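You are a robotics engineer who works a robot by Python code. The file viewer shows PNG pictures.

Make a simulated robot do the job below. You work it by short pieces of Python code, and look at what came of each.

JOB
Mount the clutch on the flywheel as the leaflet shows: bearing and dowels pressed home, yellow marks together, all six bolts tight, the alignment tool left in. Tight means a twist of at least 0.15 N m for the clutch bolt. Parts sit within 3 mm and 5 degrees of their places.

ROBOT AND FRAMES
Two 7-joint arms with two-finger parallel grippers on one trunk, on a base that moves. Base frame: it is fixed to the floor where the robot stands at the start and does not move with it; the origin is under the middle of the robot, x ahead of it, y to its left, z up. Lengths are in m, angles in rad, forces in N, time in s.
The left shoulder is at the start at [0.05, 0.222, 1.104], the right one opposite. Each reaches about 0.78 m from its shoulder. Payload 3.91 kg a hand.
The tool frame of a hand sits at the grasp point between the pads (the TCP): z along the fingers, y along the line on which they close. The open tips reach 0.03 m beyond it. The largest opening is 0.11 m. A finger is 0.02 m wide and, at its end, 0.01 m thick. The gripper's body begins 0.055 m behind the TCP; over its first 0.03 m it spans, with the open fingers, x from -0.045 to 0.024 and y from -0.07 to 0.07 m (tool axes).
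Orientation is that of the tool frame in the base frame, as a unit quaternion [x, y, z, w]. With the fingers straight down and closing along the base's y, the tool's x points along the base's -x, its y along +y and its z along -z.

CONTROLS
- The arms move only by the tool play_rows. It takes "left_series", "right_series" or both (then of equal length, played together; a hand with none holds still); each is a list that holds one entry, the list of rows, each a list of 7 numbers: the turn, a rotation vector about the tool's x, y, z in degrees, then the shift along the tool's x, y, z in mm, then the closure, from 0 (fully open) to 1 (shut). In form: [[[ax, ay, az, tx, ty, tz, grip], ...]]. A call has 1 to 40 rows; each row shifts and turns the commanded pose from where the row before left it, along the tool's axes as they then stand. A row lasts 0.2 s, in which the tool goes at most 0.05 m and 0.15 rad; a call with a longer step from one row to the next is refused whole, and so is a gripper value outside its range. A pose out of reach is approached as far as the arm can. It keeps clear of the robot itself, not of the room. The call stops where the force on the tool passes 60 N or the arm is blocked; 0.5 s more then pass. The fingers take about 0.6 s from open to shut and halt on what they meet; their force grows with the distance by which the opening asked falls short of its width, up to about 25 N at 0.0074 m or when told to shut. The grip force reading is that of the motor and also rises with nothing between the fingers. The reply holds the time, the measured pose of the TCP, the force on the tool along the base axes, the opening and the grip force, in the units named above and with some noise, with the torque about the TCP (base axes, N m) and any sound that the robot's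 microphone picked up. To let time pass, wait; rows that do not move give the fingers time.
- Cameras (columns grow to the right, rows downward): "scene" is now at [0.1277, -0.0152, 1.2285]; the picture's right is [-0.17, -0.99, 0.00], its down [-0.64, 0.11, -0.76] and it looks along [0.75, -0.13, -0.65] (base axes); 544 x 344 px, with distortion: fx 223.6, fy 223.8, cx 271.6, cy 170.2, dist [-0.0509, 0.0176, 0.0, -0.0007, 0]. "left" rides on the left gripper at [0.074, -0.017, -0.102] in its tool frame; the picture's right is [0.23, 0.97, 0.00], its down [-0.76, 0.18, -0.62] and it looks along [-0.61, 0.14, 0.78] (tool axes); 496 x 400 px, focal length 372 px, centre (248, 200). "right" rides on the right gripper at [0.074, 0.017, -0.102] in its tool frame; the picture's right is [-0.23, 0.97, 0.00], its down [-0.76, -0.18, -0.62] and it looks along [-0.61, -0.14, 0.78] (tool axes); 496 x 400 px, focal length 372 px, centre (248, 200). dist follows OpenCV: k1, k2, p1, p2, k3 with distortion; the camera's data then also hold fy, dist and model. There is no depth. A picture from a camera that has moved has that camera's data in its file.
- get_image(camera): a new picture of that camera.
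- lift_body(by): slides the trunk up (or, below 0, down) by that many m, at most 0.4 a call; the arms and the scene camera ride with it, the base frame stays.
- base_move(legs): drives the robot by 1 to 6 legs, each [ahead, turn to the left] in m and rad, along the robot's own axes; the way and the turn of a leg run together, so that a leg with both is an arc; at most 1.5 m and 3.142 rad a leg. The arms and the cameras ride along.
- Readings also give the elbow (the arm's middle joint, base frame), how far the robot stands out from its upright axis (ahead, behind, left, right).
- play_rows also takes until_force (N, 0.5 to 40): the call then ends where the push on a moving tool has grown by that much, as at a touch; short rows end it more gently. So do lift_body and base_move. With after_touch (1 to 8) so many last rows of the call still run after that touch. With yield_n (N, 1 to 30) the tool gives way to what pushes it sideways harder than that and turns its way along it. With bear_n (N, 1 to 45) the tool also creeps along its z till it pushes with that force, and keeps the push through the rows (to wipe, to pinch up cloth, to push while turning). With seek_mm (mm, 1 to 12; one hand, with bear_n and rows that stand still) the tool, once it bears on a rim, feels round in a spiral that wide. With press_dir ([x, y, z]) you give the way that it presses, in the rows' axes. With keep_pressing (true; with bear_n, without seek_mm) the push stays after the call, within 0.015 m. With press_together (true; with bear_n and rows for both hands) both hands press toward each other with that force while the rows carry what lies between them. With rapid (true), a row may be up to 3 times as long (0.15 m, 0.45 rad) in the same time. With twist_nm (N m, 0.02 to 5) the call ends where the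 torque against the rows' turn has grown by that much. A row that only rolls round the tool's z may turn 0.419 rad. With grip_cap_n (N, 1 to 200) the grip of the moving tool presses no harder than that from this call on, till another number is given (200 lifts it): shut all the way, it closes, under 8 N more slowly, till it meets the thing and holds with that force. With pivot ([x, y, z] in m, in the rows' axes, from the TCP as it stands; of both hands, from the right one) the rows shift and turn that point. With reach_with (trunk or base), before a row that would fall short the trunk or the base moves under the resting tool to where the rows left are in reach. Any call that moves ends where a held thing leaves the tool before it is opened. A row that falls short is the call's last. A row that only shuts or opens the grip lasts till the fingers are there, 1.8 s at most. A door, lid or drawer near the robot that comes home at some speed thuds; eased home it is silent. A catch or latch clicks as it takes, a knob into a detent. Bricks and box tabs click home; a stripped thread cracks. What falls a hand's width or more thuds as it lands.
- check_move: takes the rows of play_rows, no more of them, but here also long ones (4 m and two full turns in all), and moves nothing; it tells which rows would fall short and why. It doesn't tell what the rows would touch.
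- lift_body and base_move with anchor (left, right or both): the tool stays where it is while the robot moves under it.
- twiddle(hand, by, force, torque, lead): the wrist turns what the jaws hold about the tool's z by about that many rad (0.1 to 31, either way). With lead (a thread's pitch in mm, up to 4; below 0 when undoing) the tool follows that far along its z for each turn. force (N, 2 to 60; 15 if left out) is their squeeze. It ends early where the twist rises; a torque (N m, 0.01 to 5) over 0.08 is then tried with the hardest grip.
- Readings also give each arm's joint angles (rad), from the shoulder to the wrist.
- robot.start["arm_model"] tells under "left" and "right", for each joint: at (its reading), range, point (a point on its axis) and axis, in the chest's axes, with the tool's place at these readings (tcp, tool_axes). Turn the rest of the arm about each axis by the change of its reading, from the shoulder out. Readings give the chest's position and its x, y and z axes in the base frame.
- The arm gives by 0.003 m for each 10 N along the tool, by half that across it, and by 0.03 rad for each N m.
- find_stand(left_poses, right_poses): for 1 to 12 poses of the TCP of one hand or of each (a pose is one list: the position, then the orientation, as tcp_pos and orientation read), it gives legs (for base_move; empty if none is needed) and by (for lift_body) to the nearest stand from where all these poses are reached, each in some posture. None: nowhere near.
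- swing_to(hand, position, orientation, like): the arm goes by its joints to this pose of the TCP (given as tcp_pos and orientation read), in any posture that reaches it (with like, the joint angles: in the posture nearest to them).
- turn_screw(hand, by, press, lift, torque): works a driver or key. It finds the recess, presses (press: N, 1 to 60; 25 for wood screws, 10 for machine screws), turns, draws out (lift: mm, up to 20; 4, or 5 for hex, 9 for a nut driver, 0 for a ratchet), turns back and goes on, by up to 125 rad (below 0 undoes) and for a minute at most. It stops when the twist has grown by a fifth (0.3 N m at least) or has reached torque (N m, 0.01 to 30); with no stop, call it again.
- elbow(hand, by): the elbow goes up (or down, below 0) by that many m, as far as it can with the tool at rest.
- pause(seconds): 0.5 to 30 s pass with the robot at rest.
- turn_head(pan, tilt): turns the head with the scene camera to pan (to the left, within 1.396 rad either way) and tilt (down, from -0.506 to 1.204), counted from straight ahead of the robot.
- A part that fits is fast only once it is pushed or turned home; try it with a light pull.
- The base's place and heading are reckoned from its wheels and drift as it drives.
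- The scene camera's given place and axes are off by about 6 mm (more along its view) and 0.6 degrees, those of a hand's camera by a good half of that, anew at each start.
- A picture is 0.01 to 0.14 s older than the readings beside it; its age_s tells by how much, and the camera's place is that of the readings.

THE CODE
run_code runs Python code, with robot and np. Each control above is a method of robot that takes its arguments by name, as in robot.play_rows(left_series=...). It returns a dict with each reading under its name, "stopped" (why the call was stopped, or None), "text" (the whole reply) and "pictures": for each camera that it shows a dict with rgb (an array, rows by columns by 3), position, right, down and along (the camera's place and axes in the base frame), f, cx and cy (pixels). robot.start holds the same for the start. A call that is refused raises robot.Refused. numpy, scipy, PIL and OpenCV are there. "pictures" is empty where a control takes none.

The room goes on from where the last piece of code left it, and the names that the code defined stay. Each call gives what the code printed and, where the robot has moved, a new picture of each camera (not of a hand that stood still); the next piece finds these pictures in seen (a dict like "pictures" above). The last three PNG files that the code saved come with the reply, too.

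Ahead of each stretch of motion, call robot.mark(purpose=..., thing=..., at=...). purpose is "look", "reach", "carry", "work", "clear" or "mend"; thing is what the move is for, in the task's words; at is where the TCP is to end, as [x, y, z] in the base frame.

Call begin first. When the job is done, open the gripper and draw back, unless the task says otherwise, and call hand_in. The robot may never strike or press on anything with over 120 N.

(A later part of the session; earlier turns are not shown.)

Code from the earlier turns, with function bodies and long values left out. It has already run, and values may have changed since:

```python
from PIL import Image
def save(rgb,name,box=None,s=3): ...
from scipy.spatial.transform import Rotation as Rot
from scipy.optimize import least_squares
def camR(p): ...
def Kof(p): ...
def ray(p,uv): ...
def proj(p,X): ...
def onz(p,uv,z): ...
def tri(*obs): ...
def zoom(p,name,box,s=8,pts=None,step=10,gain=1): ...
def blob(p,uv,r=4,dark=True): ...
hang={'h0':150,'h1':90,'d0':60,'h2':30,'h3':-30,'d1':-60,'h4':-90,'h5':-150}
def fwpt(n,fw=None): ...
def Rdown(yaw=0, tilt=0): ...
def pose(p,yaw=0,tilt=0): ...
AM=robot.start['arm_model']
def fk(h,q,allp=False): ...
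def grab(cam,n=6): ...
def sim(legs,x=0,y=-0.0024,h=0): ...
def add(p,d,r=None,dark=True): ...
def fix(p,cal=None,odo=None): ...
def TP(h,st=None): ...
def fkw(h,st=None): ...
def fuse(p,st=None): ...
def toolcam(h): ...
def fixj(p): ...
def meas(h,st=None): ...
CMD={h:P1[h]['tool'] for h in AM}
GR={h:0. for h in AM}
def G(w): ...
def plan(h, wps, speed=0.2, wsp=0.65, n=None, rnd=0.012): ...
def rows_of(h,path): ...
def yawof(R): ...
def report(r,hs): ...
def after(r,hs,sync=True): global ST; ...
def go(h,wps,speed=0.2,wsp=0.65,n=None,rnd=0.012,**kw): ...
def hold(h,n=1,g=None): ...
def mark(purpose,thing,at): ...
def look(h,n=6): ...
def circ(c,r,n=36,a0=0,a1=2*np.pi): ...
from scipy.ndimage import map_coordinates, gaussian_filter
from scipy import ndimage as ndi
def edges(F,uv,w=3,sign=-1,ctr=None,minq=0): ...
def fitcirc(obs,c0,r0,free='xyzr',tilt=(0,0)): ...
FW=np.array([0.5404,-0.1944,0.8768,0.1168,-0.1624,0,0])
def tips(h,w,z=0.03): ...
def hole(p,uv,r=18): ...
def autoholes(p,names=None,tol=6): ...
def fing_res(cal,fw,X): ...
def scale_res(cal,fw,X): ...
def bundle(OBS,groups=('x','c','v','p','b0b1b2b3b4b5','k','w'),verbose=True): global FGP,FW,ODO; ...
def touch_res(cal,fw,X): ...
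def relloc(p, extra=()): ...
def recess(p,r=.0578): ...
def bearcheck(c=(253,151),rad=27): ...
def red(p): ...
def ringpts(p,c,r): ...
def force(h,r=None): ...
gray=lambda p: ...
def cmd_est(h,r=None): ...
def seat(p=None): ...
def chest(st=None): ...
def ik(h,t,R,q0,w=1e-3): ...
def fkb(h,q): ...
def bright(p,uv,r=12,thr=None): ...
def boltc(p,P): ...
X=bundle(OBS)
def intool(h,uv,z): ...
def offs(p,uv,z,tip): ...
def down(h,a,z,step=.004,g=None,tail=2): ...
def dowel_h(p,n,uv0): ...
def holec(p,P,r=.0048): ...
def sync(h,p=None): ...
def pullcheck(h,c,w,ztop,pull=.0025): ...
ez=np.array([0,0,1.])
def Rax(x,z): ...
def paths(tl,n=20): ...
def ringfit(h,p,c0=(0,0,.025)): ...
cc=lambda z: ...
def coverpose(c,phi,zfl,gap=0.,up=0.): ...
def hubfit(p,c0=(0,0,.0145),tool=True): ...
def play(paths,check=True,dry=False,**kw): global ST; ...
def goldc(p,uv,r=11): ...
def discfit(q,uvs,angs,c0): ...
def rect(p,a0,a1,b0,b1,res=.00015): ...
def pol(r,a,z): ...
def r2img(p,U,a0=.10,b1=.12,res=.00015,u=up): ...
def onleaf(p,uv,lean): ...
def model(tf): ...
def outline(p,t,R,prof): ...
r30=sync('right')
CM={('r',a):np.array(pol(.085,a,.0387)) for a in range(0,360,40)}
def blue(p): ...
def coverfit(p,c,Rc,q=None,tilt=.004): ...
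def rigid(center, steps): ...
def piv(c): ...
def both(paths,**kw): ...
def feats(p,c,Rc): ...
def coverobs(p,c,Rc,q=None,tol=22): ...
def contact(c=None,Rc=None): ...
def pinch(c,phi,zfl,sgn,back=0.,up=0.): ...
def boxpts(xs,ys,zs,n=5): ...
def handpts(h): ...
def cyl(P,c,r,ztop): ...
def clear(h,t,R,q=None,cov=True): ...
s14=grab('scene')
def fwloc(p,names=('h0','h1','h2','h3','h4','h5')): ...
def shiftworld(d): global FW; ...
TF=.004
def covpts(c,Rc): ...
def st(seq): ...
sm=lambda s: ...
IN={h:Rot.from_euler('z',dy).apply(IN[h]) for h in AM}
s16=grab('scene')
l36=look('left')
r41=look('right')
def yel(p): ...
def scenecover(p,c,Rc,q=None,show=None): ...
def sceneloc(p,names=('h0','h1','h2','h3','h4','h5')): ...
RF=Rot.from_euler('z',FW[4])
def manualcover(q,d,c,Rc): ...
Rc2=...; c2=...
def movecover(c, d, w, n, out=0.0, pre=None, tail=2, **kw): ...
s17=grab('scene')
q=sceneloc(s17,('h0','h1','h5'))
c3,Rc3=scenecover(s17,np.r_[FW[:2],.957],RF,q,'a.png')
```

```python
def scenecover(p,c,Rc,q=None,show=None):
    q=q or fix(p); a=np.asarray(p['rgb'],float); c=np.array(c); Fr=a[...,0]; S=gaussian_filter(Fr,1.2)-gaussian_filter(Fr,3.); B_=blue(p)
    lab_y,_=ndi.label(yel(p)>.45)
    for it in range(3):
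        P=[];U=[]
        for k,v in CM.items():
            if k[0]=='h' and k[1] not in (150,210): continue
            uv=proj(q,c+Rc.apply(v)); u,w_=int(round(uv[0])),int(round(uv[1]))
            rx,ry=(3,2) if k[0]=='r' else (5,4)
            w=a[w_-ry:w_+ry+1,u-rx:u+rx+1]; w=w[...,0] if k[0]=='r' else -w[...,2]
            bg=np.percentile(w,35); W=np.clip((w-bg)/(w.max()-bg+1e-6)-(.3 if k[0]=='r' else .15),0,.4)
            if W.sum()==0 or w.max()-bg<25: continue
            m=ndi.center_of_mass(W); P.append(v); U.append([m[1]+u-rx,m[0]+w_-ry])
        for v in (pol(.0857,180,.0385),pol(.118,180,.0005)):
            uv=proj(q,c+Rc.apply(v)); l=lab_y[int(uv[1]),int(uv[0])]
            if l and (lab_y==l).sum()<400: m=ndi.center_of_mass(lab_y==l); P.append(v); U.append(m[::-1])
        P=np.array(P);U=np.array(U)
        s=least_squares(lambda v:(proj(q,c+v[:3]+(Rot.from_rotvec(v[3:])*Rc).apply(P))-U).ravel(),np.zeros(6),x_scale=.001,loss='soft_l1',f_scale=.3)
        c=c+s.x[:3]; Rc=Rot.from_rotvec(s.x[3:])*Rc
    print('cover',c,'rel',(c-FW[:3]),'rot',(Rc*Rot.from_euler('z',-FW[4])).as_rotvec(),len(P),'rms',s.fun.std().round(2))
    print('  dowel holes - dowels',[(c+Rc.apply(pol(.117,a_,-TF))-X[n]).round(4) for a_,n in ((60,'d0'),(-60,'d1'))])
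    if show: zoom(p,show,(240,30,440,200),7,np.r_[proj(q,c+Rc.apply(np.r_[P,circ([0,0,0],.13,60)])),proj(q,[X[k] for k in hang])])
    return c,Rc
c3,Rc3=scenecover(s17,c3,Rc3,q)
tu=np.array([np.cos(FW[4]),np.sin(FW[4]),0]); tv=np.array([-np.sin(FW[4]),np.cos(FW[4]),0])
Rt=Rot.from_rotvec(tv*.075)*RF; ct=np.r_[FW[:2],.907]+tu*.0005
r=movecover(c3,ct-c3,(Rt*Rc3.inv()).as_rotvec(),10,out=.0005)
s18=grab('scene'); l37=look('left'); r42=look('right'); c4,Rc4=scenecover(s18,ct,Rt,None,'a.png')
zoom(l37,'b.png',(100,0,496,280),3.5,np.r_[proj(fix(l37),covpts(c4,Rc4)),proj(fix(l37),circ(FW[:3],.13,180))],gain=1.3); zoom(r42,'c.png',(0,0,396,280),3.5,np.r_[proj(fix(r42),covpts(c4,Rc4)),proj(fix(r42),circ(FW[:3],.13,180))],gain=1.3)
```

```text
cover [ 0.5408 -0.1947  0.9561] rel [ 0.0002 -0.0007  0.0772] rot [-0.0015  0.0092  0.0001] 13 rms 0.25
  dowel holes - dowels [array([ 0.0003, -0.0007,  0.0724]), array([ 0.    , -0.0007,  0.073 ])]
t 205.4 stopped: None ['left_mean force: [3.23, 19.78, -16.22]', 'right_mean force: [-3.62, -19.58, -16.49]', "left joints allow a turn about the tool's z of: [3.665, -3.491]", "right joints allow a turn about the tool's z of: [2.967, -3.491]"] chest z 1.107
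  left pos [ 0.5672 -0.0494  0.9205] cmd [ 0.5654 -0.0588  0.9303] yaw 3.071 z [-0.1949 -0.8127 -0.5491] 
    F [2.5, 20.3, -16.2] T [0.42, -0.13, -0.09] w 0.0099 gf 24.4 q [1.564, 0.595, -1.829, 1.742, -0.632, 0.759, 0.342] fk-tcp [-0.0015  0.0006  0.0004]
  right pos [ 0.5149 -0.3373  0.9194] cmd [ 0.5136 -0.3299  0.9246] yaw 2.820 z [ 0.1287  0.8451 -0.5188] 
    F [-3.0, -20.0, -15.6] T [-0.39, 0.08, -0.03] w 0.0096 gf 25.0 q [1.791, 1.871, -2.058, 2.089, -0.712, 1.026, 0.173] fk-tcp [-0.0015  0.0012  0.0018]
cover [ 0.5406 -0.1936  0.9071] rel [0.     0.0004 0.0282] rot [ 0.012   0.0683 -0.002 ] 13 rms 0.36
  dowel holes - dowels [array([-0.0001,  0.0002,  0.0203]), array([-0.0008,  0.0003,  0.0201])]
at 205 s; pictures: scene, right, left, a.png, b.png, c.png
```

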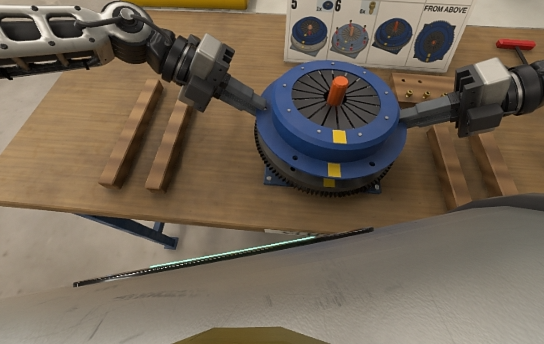

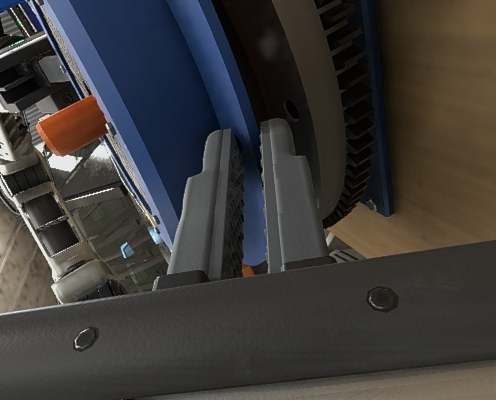

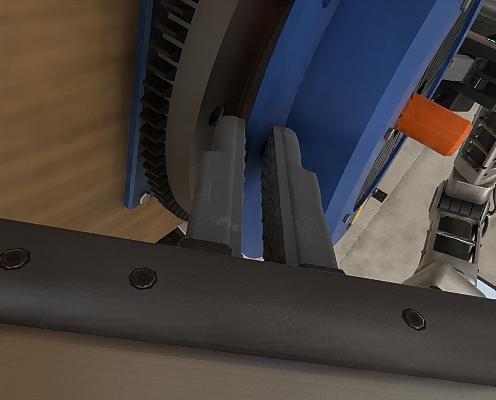

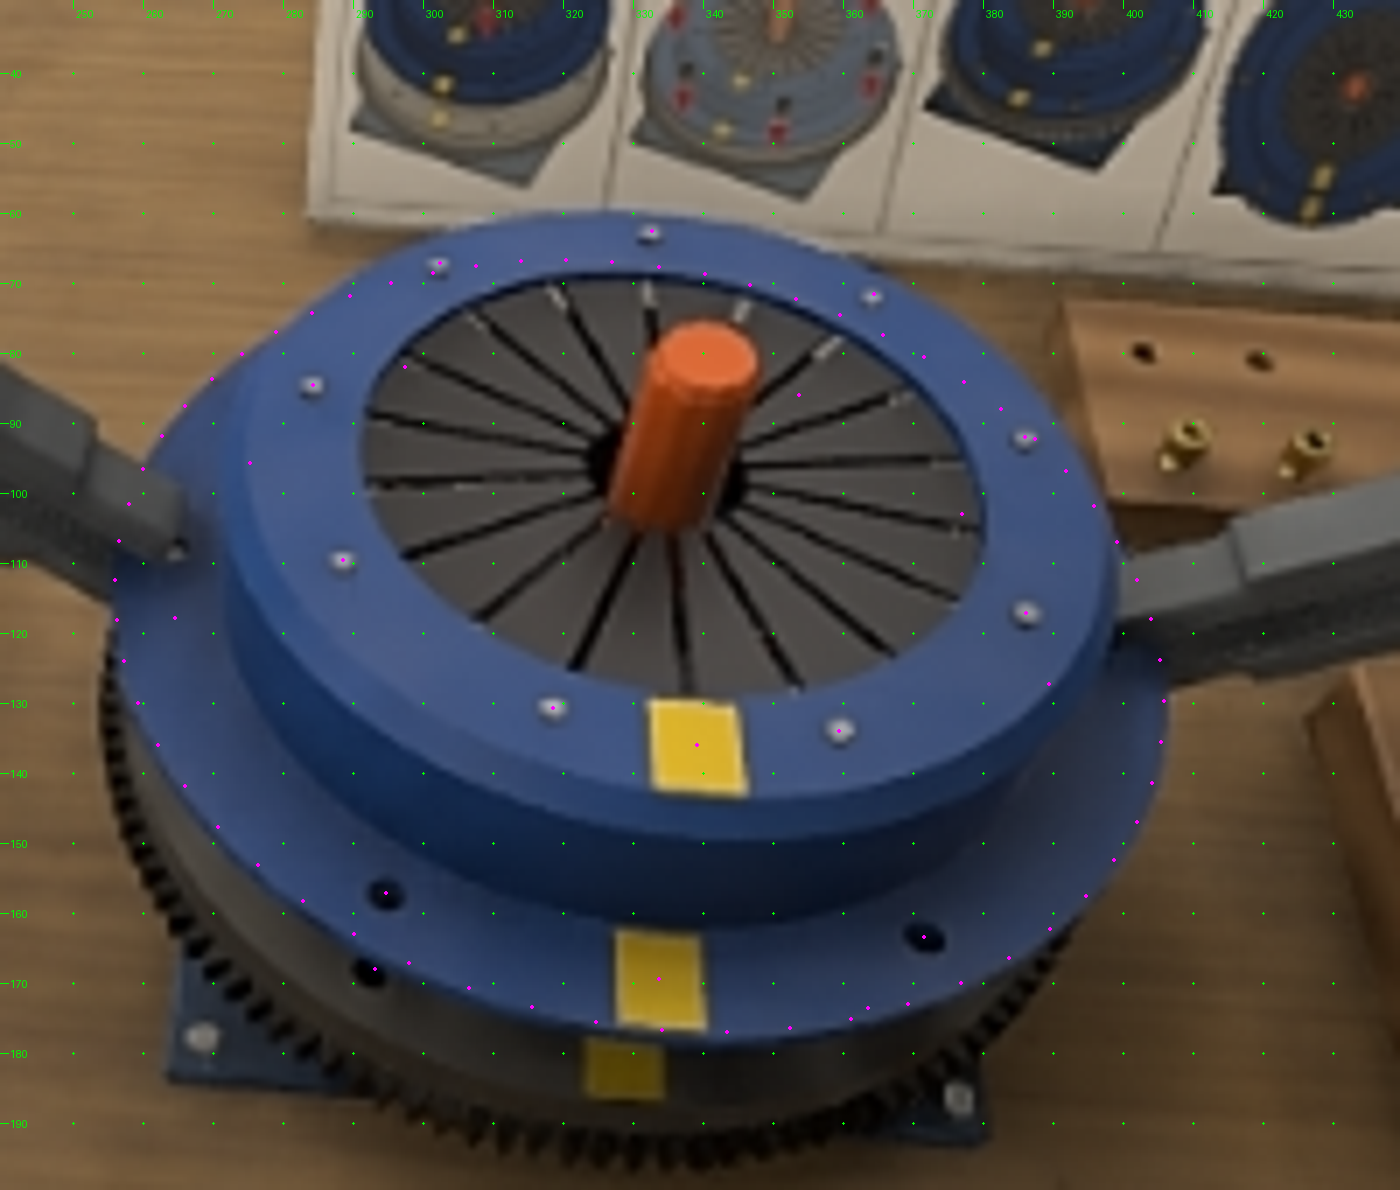

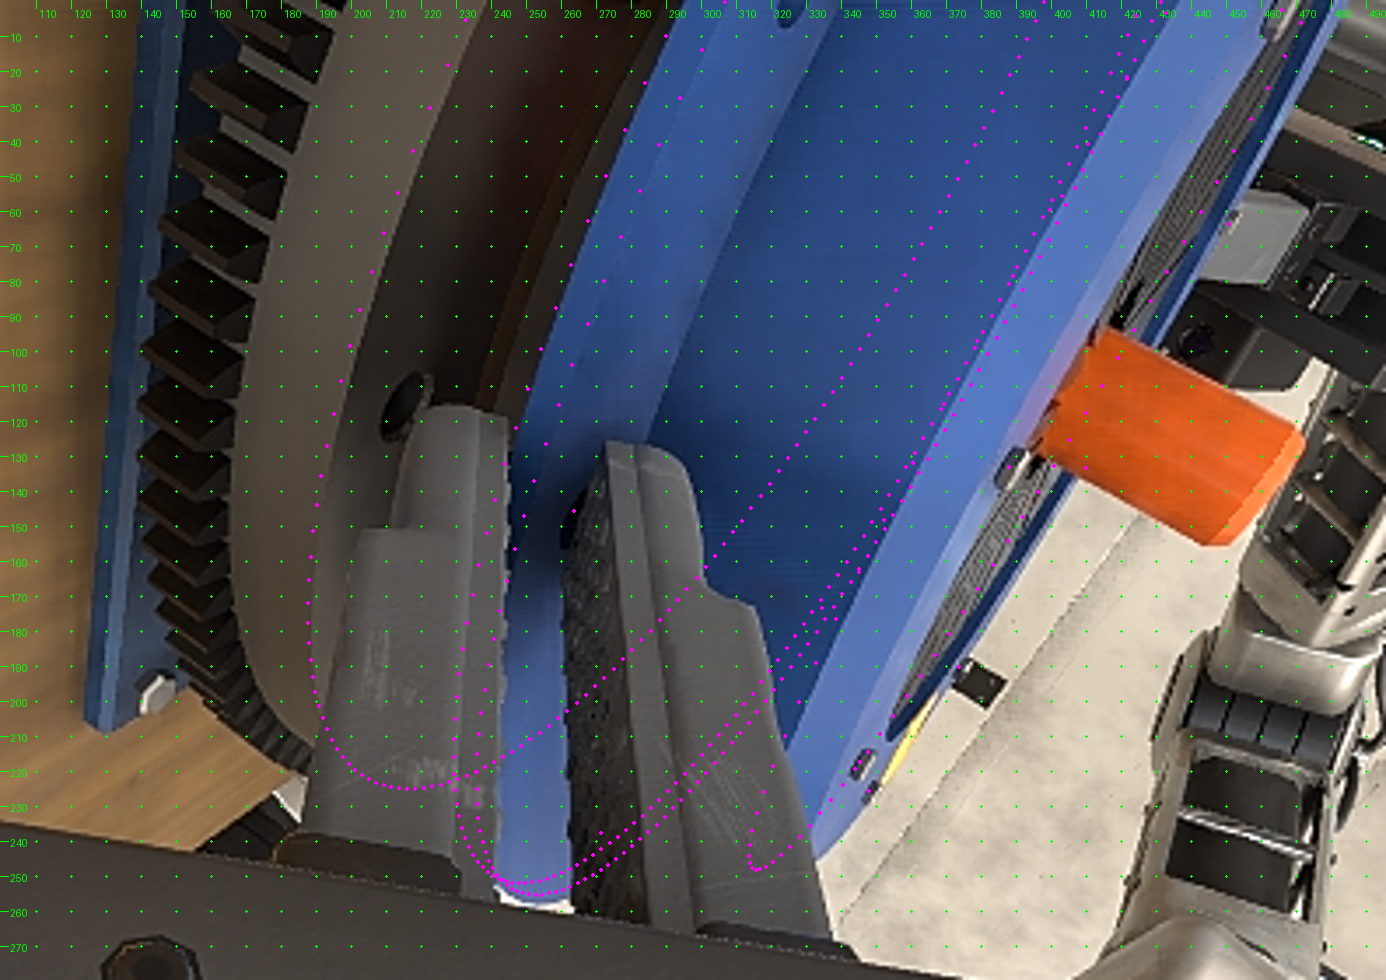

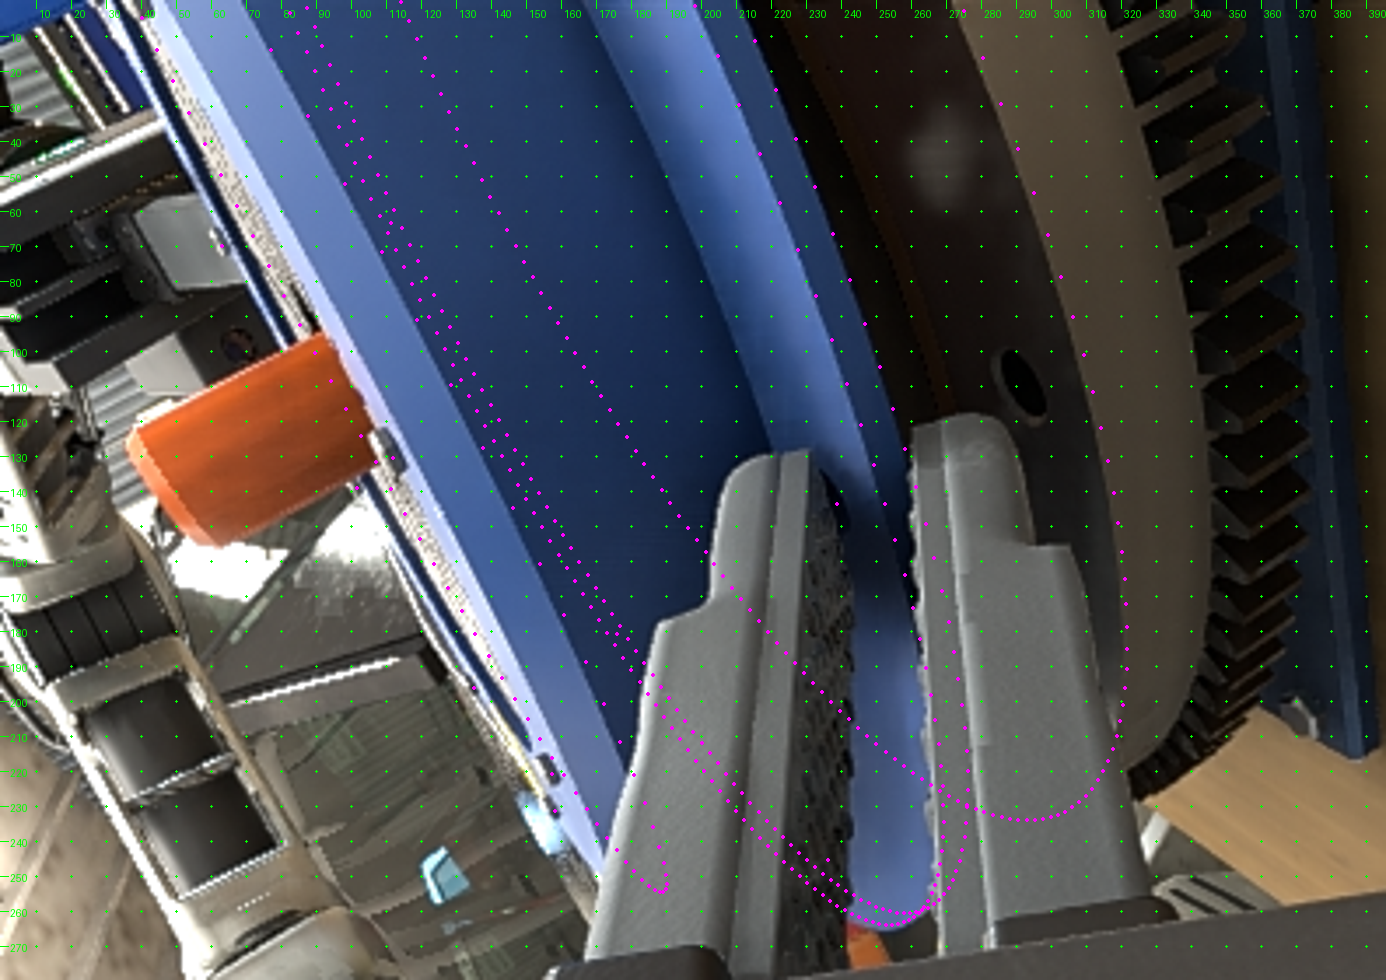

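```python
import inspect
p=grab('scene'); c5,Rc5=scenecover(p,c4,Rc4,show='a.png')
pl=look('left'); pr=look('right')
Image.fromarray(np.hstack([pl['rgb'],pr['rgb']]).astype(np.uint8)).resize((1984,800)).save('b.png')
print(TF, X['d0'],X['d1'], FW, IN)
for h in AM: print(h, CMD[h][0], CMD[h][1].as_matrix().round(3), meas(h)[0], meas(h)[1].as_matrix().round(3))
```

```text
cover [ 0.5406 -0.1936  0.9071] rel [0.     0.0004 0.0282] rot [ 0.012   0.0684 -0.0021] 13 rms 0.36
  dowel holes - dowels [array([-0.0001,  0.0002,  0.0202]), array([-0.0008,  0.0003,  0.0201])]
0.004 [ 0.6144 -0.1033  0.8788] [ 0.5822 -0.3033  0.8788] [ 0.5406 -0.194   0.8788  0.117  -0.161   0.0011  0.0016] {'left': array([-0.1755, -0.9845,  0.    ]), 'right': array([0.1755, 0.9845, 0.    ])}
left [ 0.5654 -0.0588  0.9303] [[ 0.98  -0.041 -0.194]
 [-0.186 -0.532 -0.826]
 [-0.069  0.846 -0.529]] [ 0.5672 -0.0494  0.9205] [[ 0.98  -0.039 -0.195]
 [-0.184 -0.553 -0.813]
 [-0.076  0.832 -0.549]]
right [ 0.5136 -0.3299  0.9246] [[ 0.98  -0.152  0.128]
 [-0.186 -0.48   0.857]
 [-0.069 -0.864 -0.499]] [ 0.5149 -0.3373  0.9194] [[ 0.978 -0.166  0.129]
 [-0.196 -0.498  0.845]
 [-0.076 -0.851 -0.519]]
at 205 s; pictures: a.png, b.png
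```

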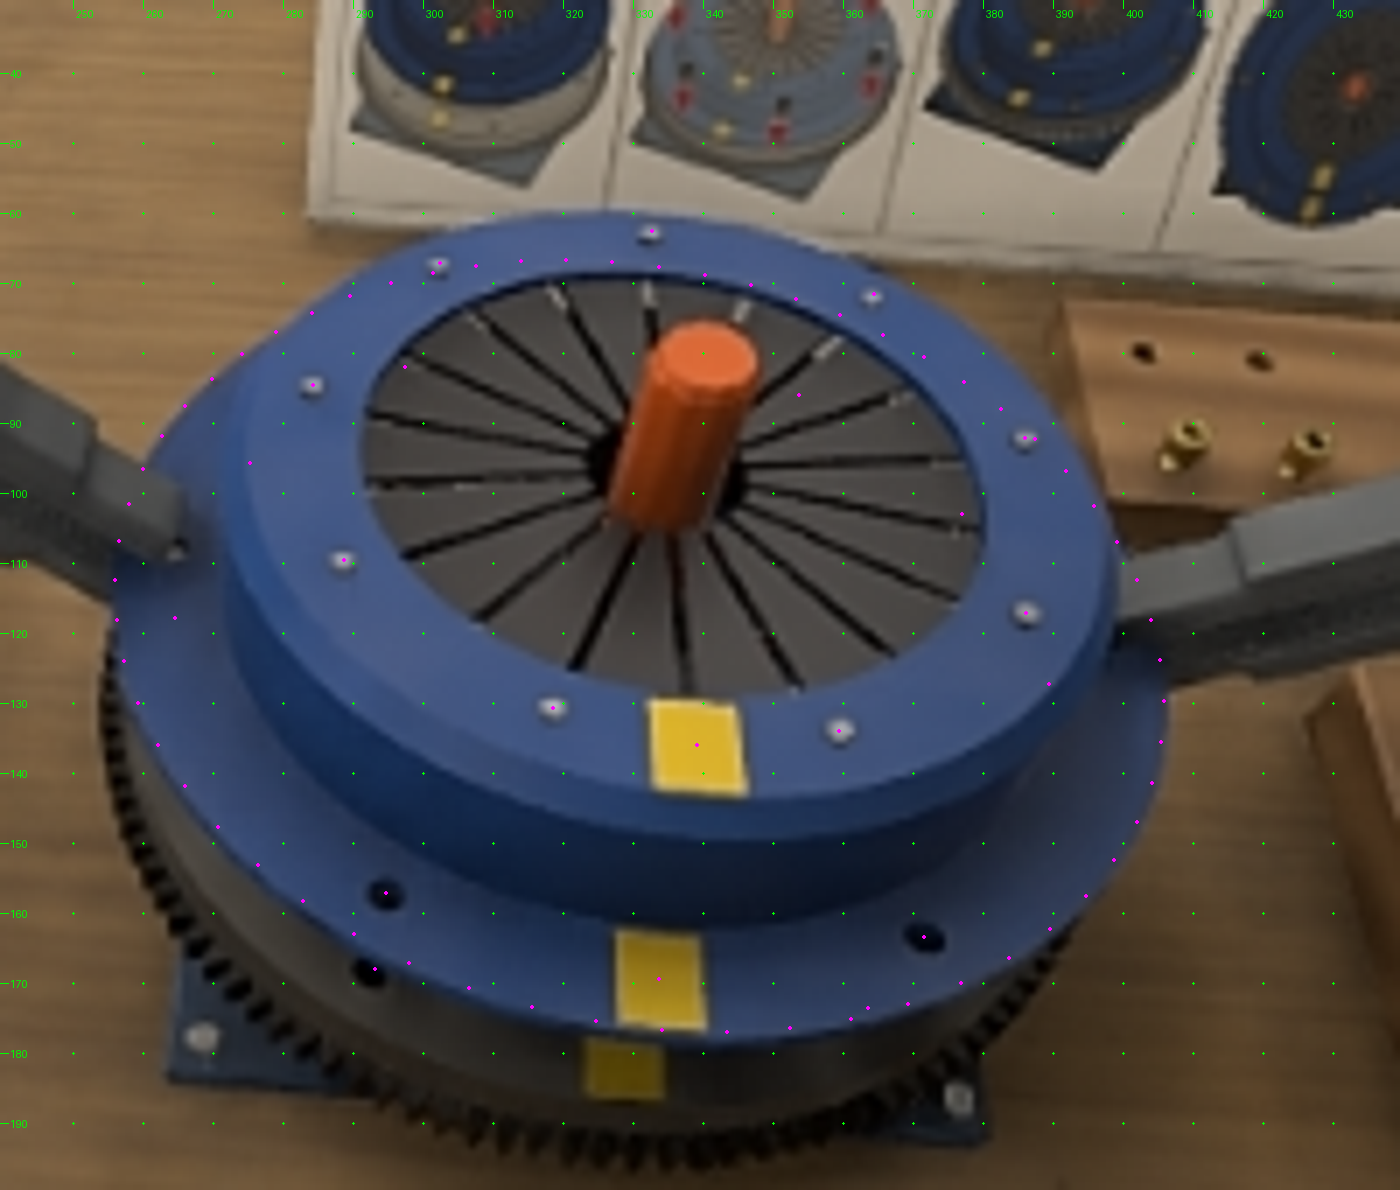

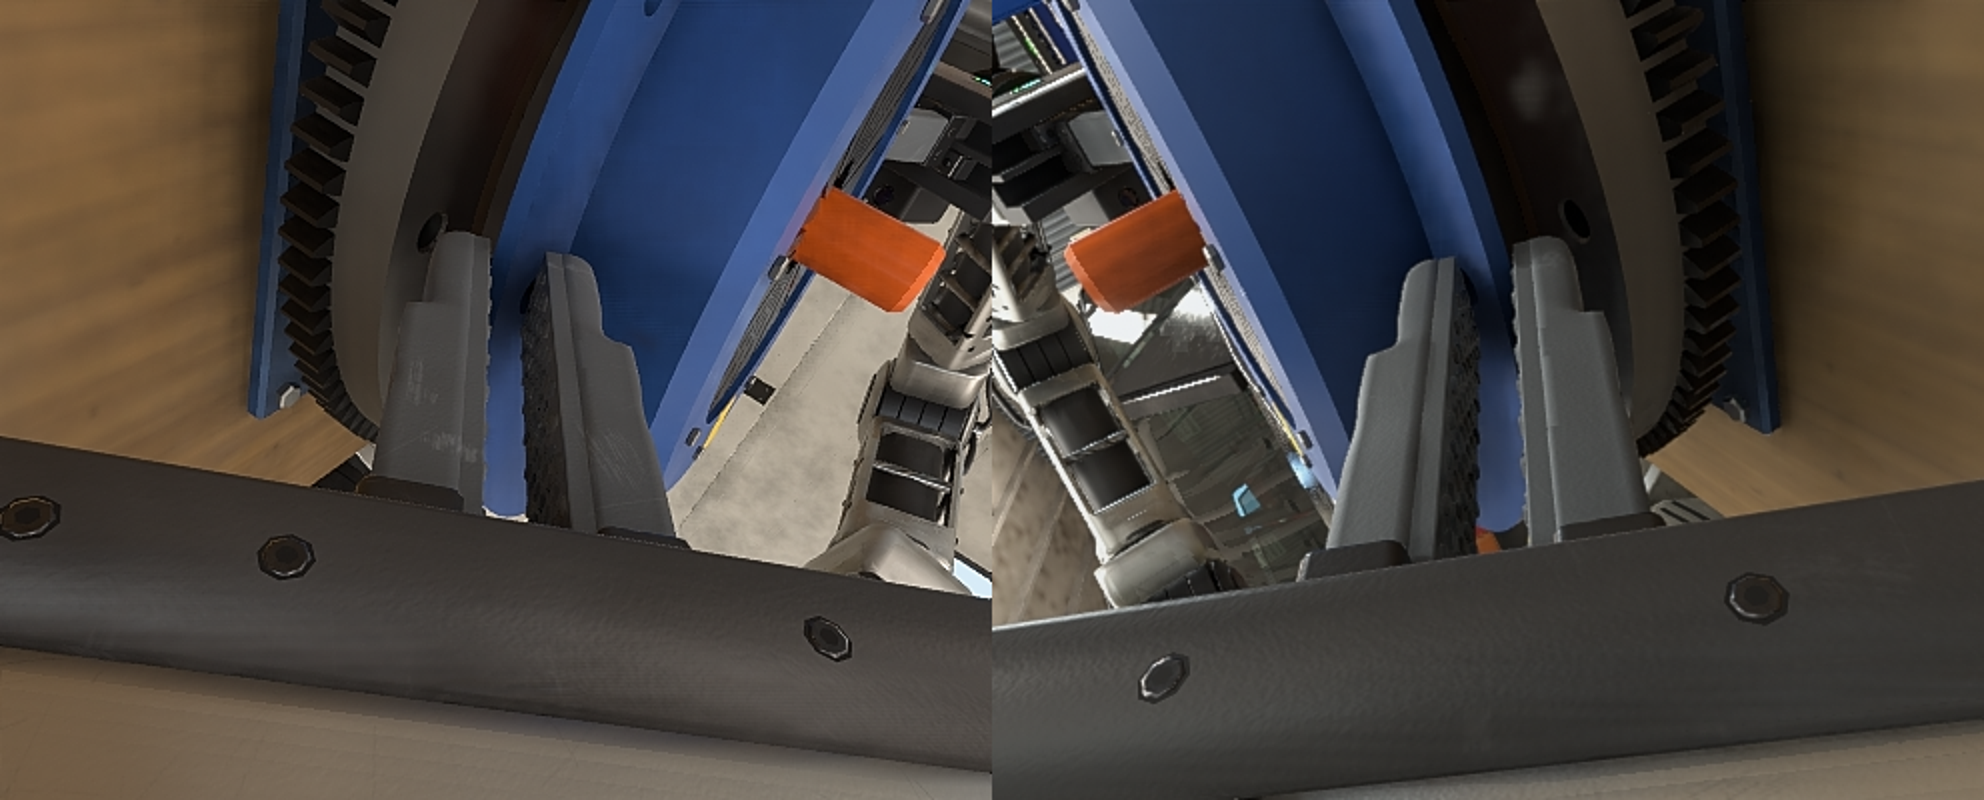

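```python
mark('carry','clutch cover',meas('left')[0]+[0,0,-.012])
r=movecover(c5,[.0004,-.0002,-.012],[0,0,0],6,pre=2,tail=3)
p=grab('scene'); c6,Rc6=scenecover(p,c5+[0,0,-.011],Rc5,show='a.png')
pl=look('left'); pr=look('right')
Image.fromarray(np.hstack([pl['rgb'],pr['rgb']]).astype(np.uint8)).resize((1984,800)).save('b.png')
```

```text
t 207.3 stopped: None ['left_mean force: [3.3, 20.26, -12.16]', 'right_mean force: [-4.17, -20.58, -8.96]', "left joints allow a turn about the tool's z of: [3.665, -3.491]", "right joints allow a turn about the tool's z of: [2.967, -3.491]"] chest z 1.1062
  left pos [ 0.5681 -0.0497  0.9099] cmd [ 0.5658 -0.059   0.9183] yaw 3.069 z [-0.193  -0.8148 -0.5467] 
    F [3.2, 18.8, -12.4] T [0.35, -0.1, -0.02] w 0.0099 gf 24.7 q [1.538, 0.59, -1.831, 1.73, -0.639, 0.747, 0.323] fk-tcp [ 0.     -0.0018  0.0001]
  right pos [ 0.5151 -0.3388  0.9089] cmd [ 0.514  -0.3301  0.9126] yaw 2.823 z [ 0.1317  0.8469 -0.5153] 
    F [-4.2, -20.7, -8.4] T [-0.33, 0.05, -0.04] w 0.0096 gf 25.4 q [1.778, 1.861, -2.089, 2.072, -0.698, 1.004, 0.126] fk-tcp [-0.0004 -0.0004  0.0002]
cover [ 0.5401 -0.1942  0.8972] rel [-0.0004 -0.0001  0.0184] rot [ 0.0117  0.0723 -0.0011] 13 rms 0.15
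  dowel holes - dowels [array([-0.0007, -0.0002,  0.0101]), array([-0.0011, -0.0002,  0.0102])]
at 207 s; pictures: scene, right, left, a.png, b.png
```

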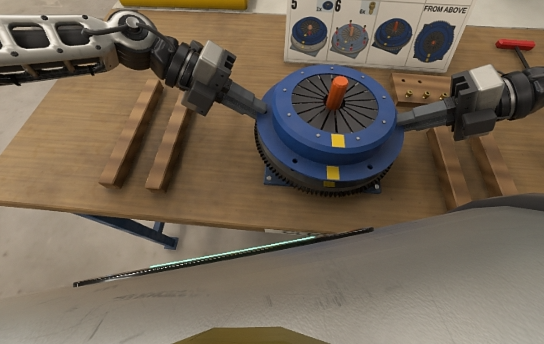

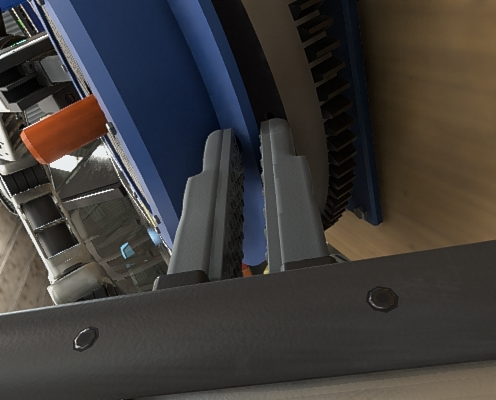

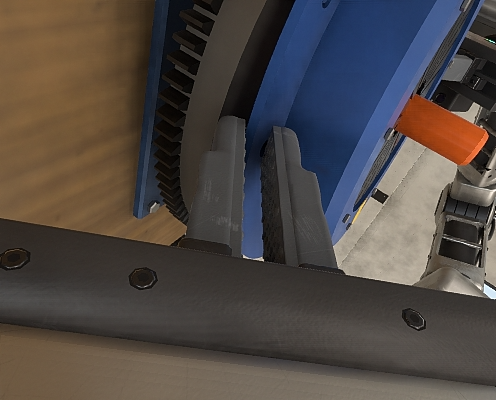

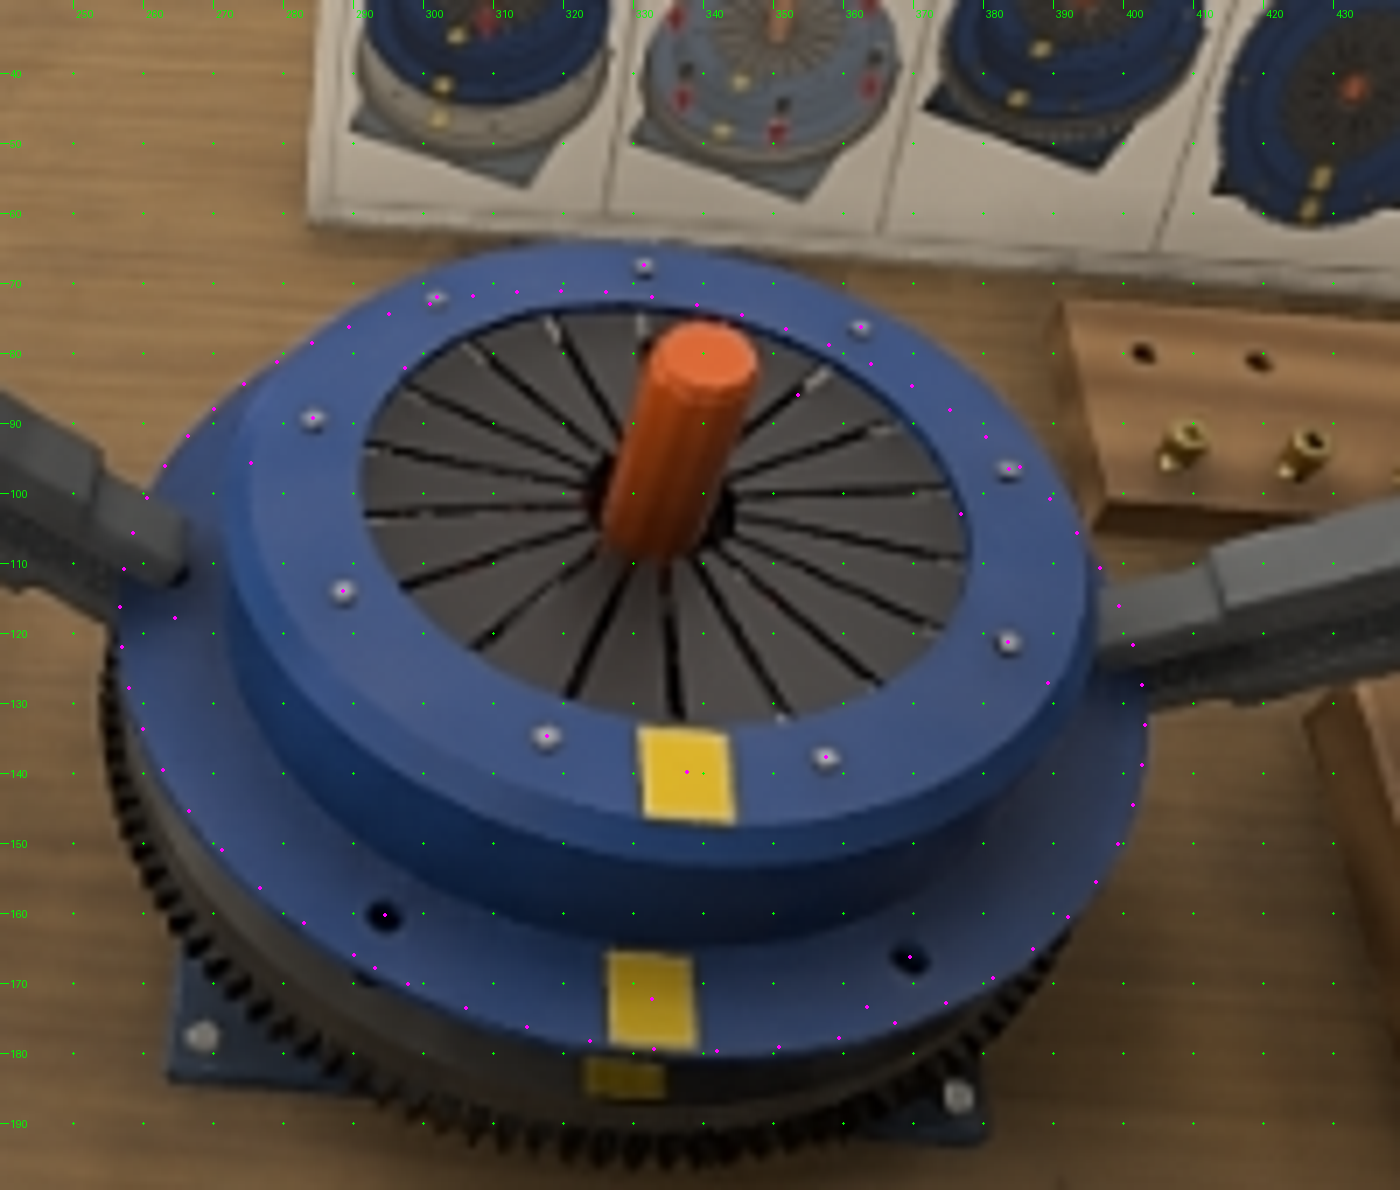

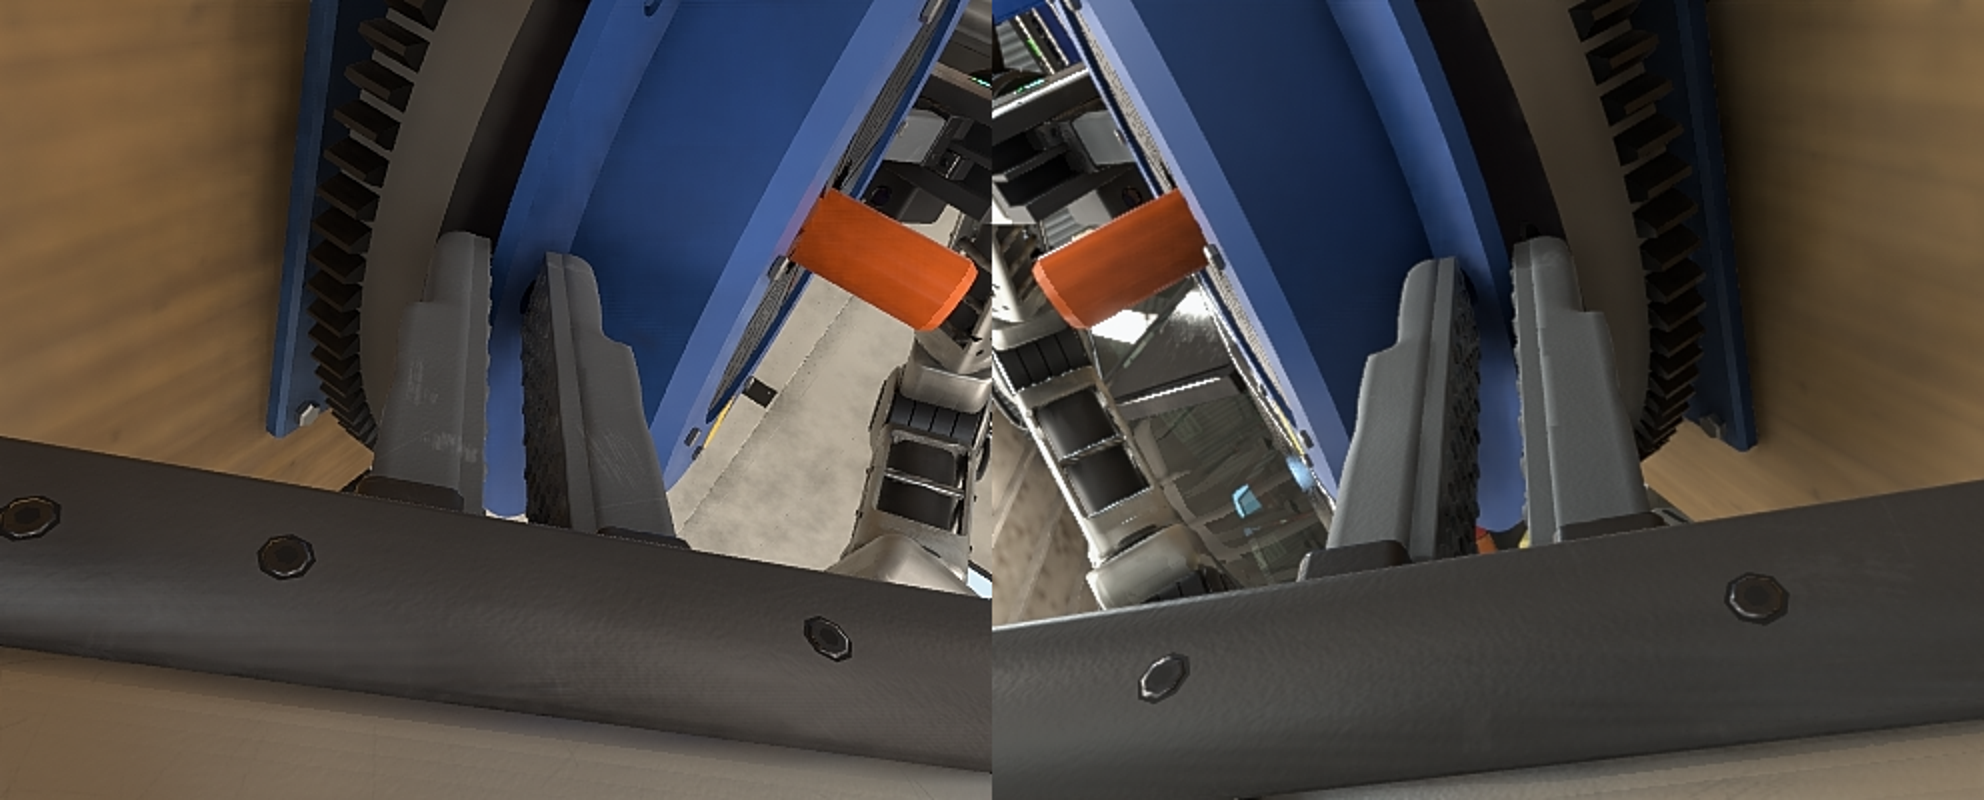

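```python
def ease(dz,out,n,g=None,tail=2,**kw):
    pp={}
    for h in AM:
        t,R=CMD[h]; z=dz[h] if isinstance(dz,dict) else dz; o=out[h] if isinstance(out,dict) else out
        pp[h]=[(t+(ez*z-IN[h]*o)*sm(i/n),R,GR[h] if g is None else g) for i in range(1,n+1)]; pp[h]+=pp[h][-1:]*tail
    return both(pp,**kw)
def chk(c,Rc):
    p=grab('scene'); c,Rc=scenecover(p,c,Rc,show='a.png')
    pl=look('left'); pr=look('right')
    Image.fromarray(np.hstack([pl['rgb'][40:260,130:370],pr['rgb'][40:260,130:370]]).astype(np.uint8)).resize((1920,880),Image.BICUBIC).save('b.png')
    return c,Rc
mark('carry','clutch cover',meas('left')[0]-IN['left']*.005+[0,0,-.002])
r=ease({'left':-.006,'right':-.0045},.014,6,tail=3,grip_cap_n=12)
c7,Rc7=chk(c6+[0,0,-.002],Rc6)
```

```text
t 209.8 stopped: stopped in row 8 (left hand): the held thing left the tool; the commanded pose is now the measured one ['left_mean force: [-0.21, -0.08, 0.21]', 'right_mean force: [1.89, 1.49, -11.51]', "left joints allow a turn about the tool's z of: [3.665, -3.491]", "right joints allow a turn about the tool's z of: [3.142, -3.491]", 'stopped in row 8 (left hand): the held thing left the tool; the commanded pose is now the measured one'] chest z 1.1061
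  left pos [ 0.5675 -0.0453  0.9099] cmd [ 0.5676 -0.0453  0.9099] yaw 3.070 z [-0.1992 -0.8251 -0.5287] 
    F [-0.1, -0.2, 0.4] T [0.02, -0.03, -0.01] w 0.0 gf 19.4 q [1.515, 0.611, -1.813, 1.726, -0.623, 0.768, 0.29] fk-tcp [-0.0002  0.0002 -0.0002]
  right pos [ 0.5118 -0.3462  0.8992] cmd [ 0.5111 -0.3481  0.9031] yaw 2.849 z [ 0.1272  0.84   -0.5275] 
    F [-0.8, -1.9, -15.6] T [-0.42, 0.02, -0.02] w 0.0053 gf 11.5 q [1.758, 1.864, -2.096, 2.054, -0.703, 1.009, 0.084] fk-tcp [ 0.     -0.0003  0.0004]
cover [ 0.5458 -0.1961  0.8964] rel [ 0.0053 -0.002   0.0175] rot [0.0616 0.0587 0.0309] 4 rms 0.39
  dowel holes - dowels [array([0.0023, 0.0003, 0.0149]), array([ 0.0079, -0.0003,  0.0043])]
at 210 s; pictures: scene, right, left, a.png, b.png
```

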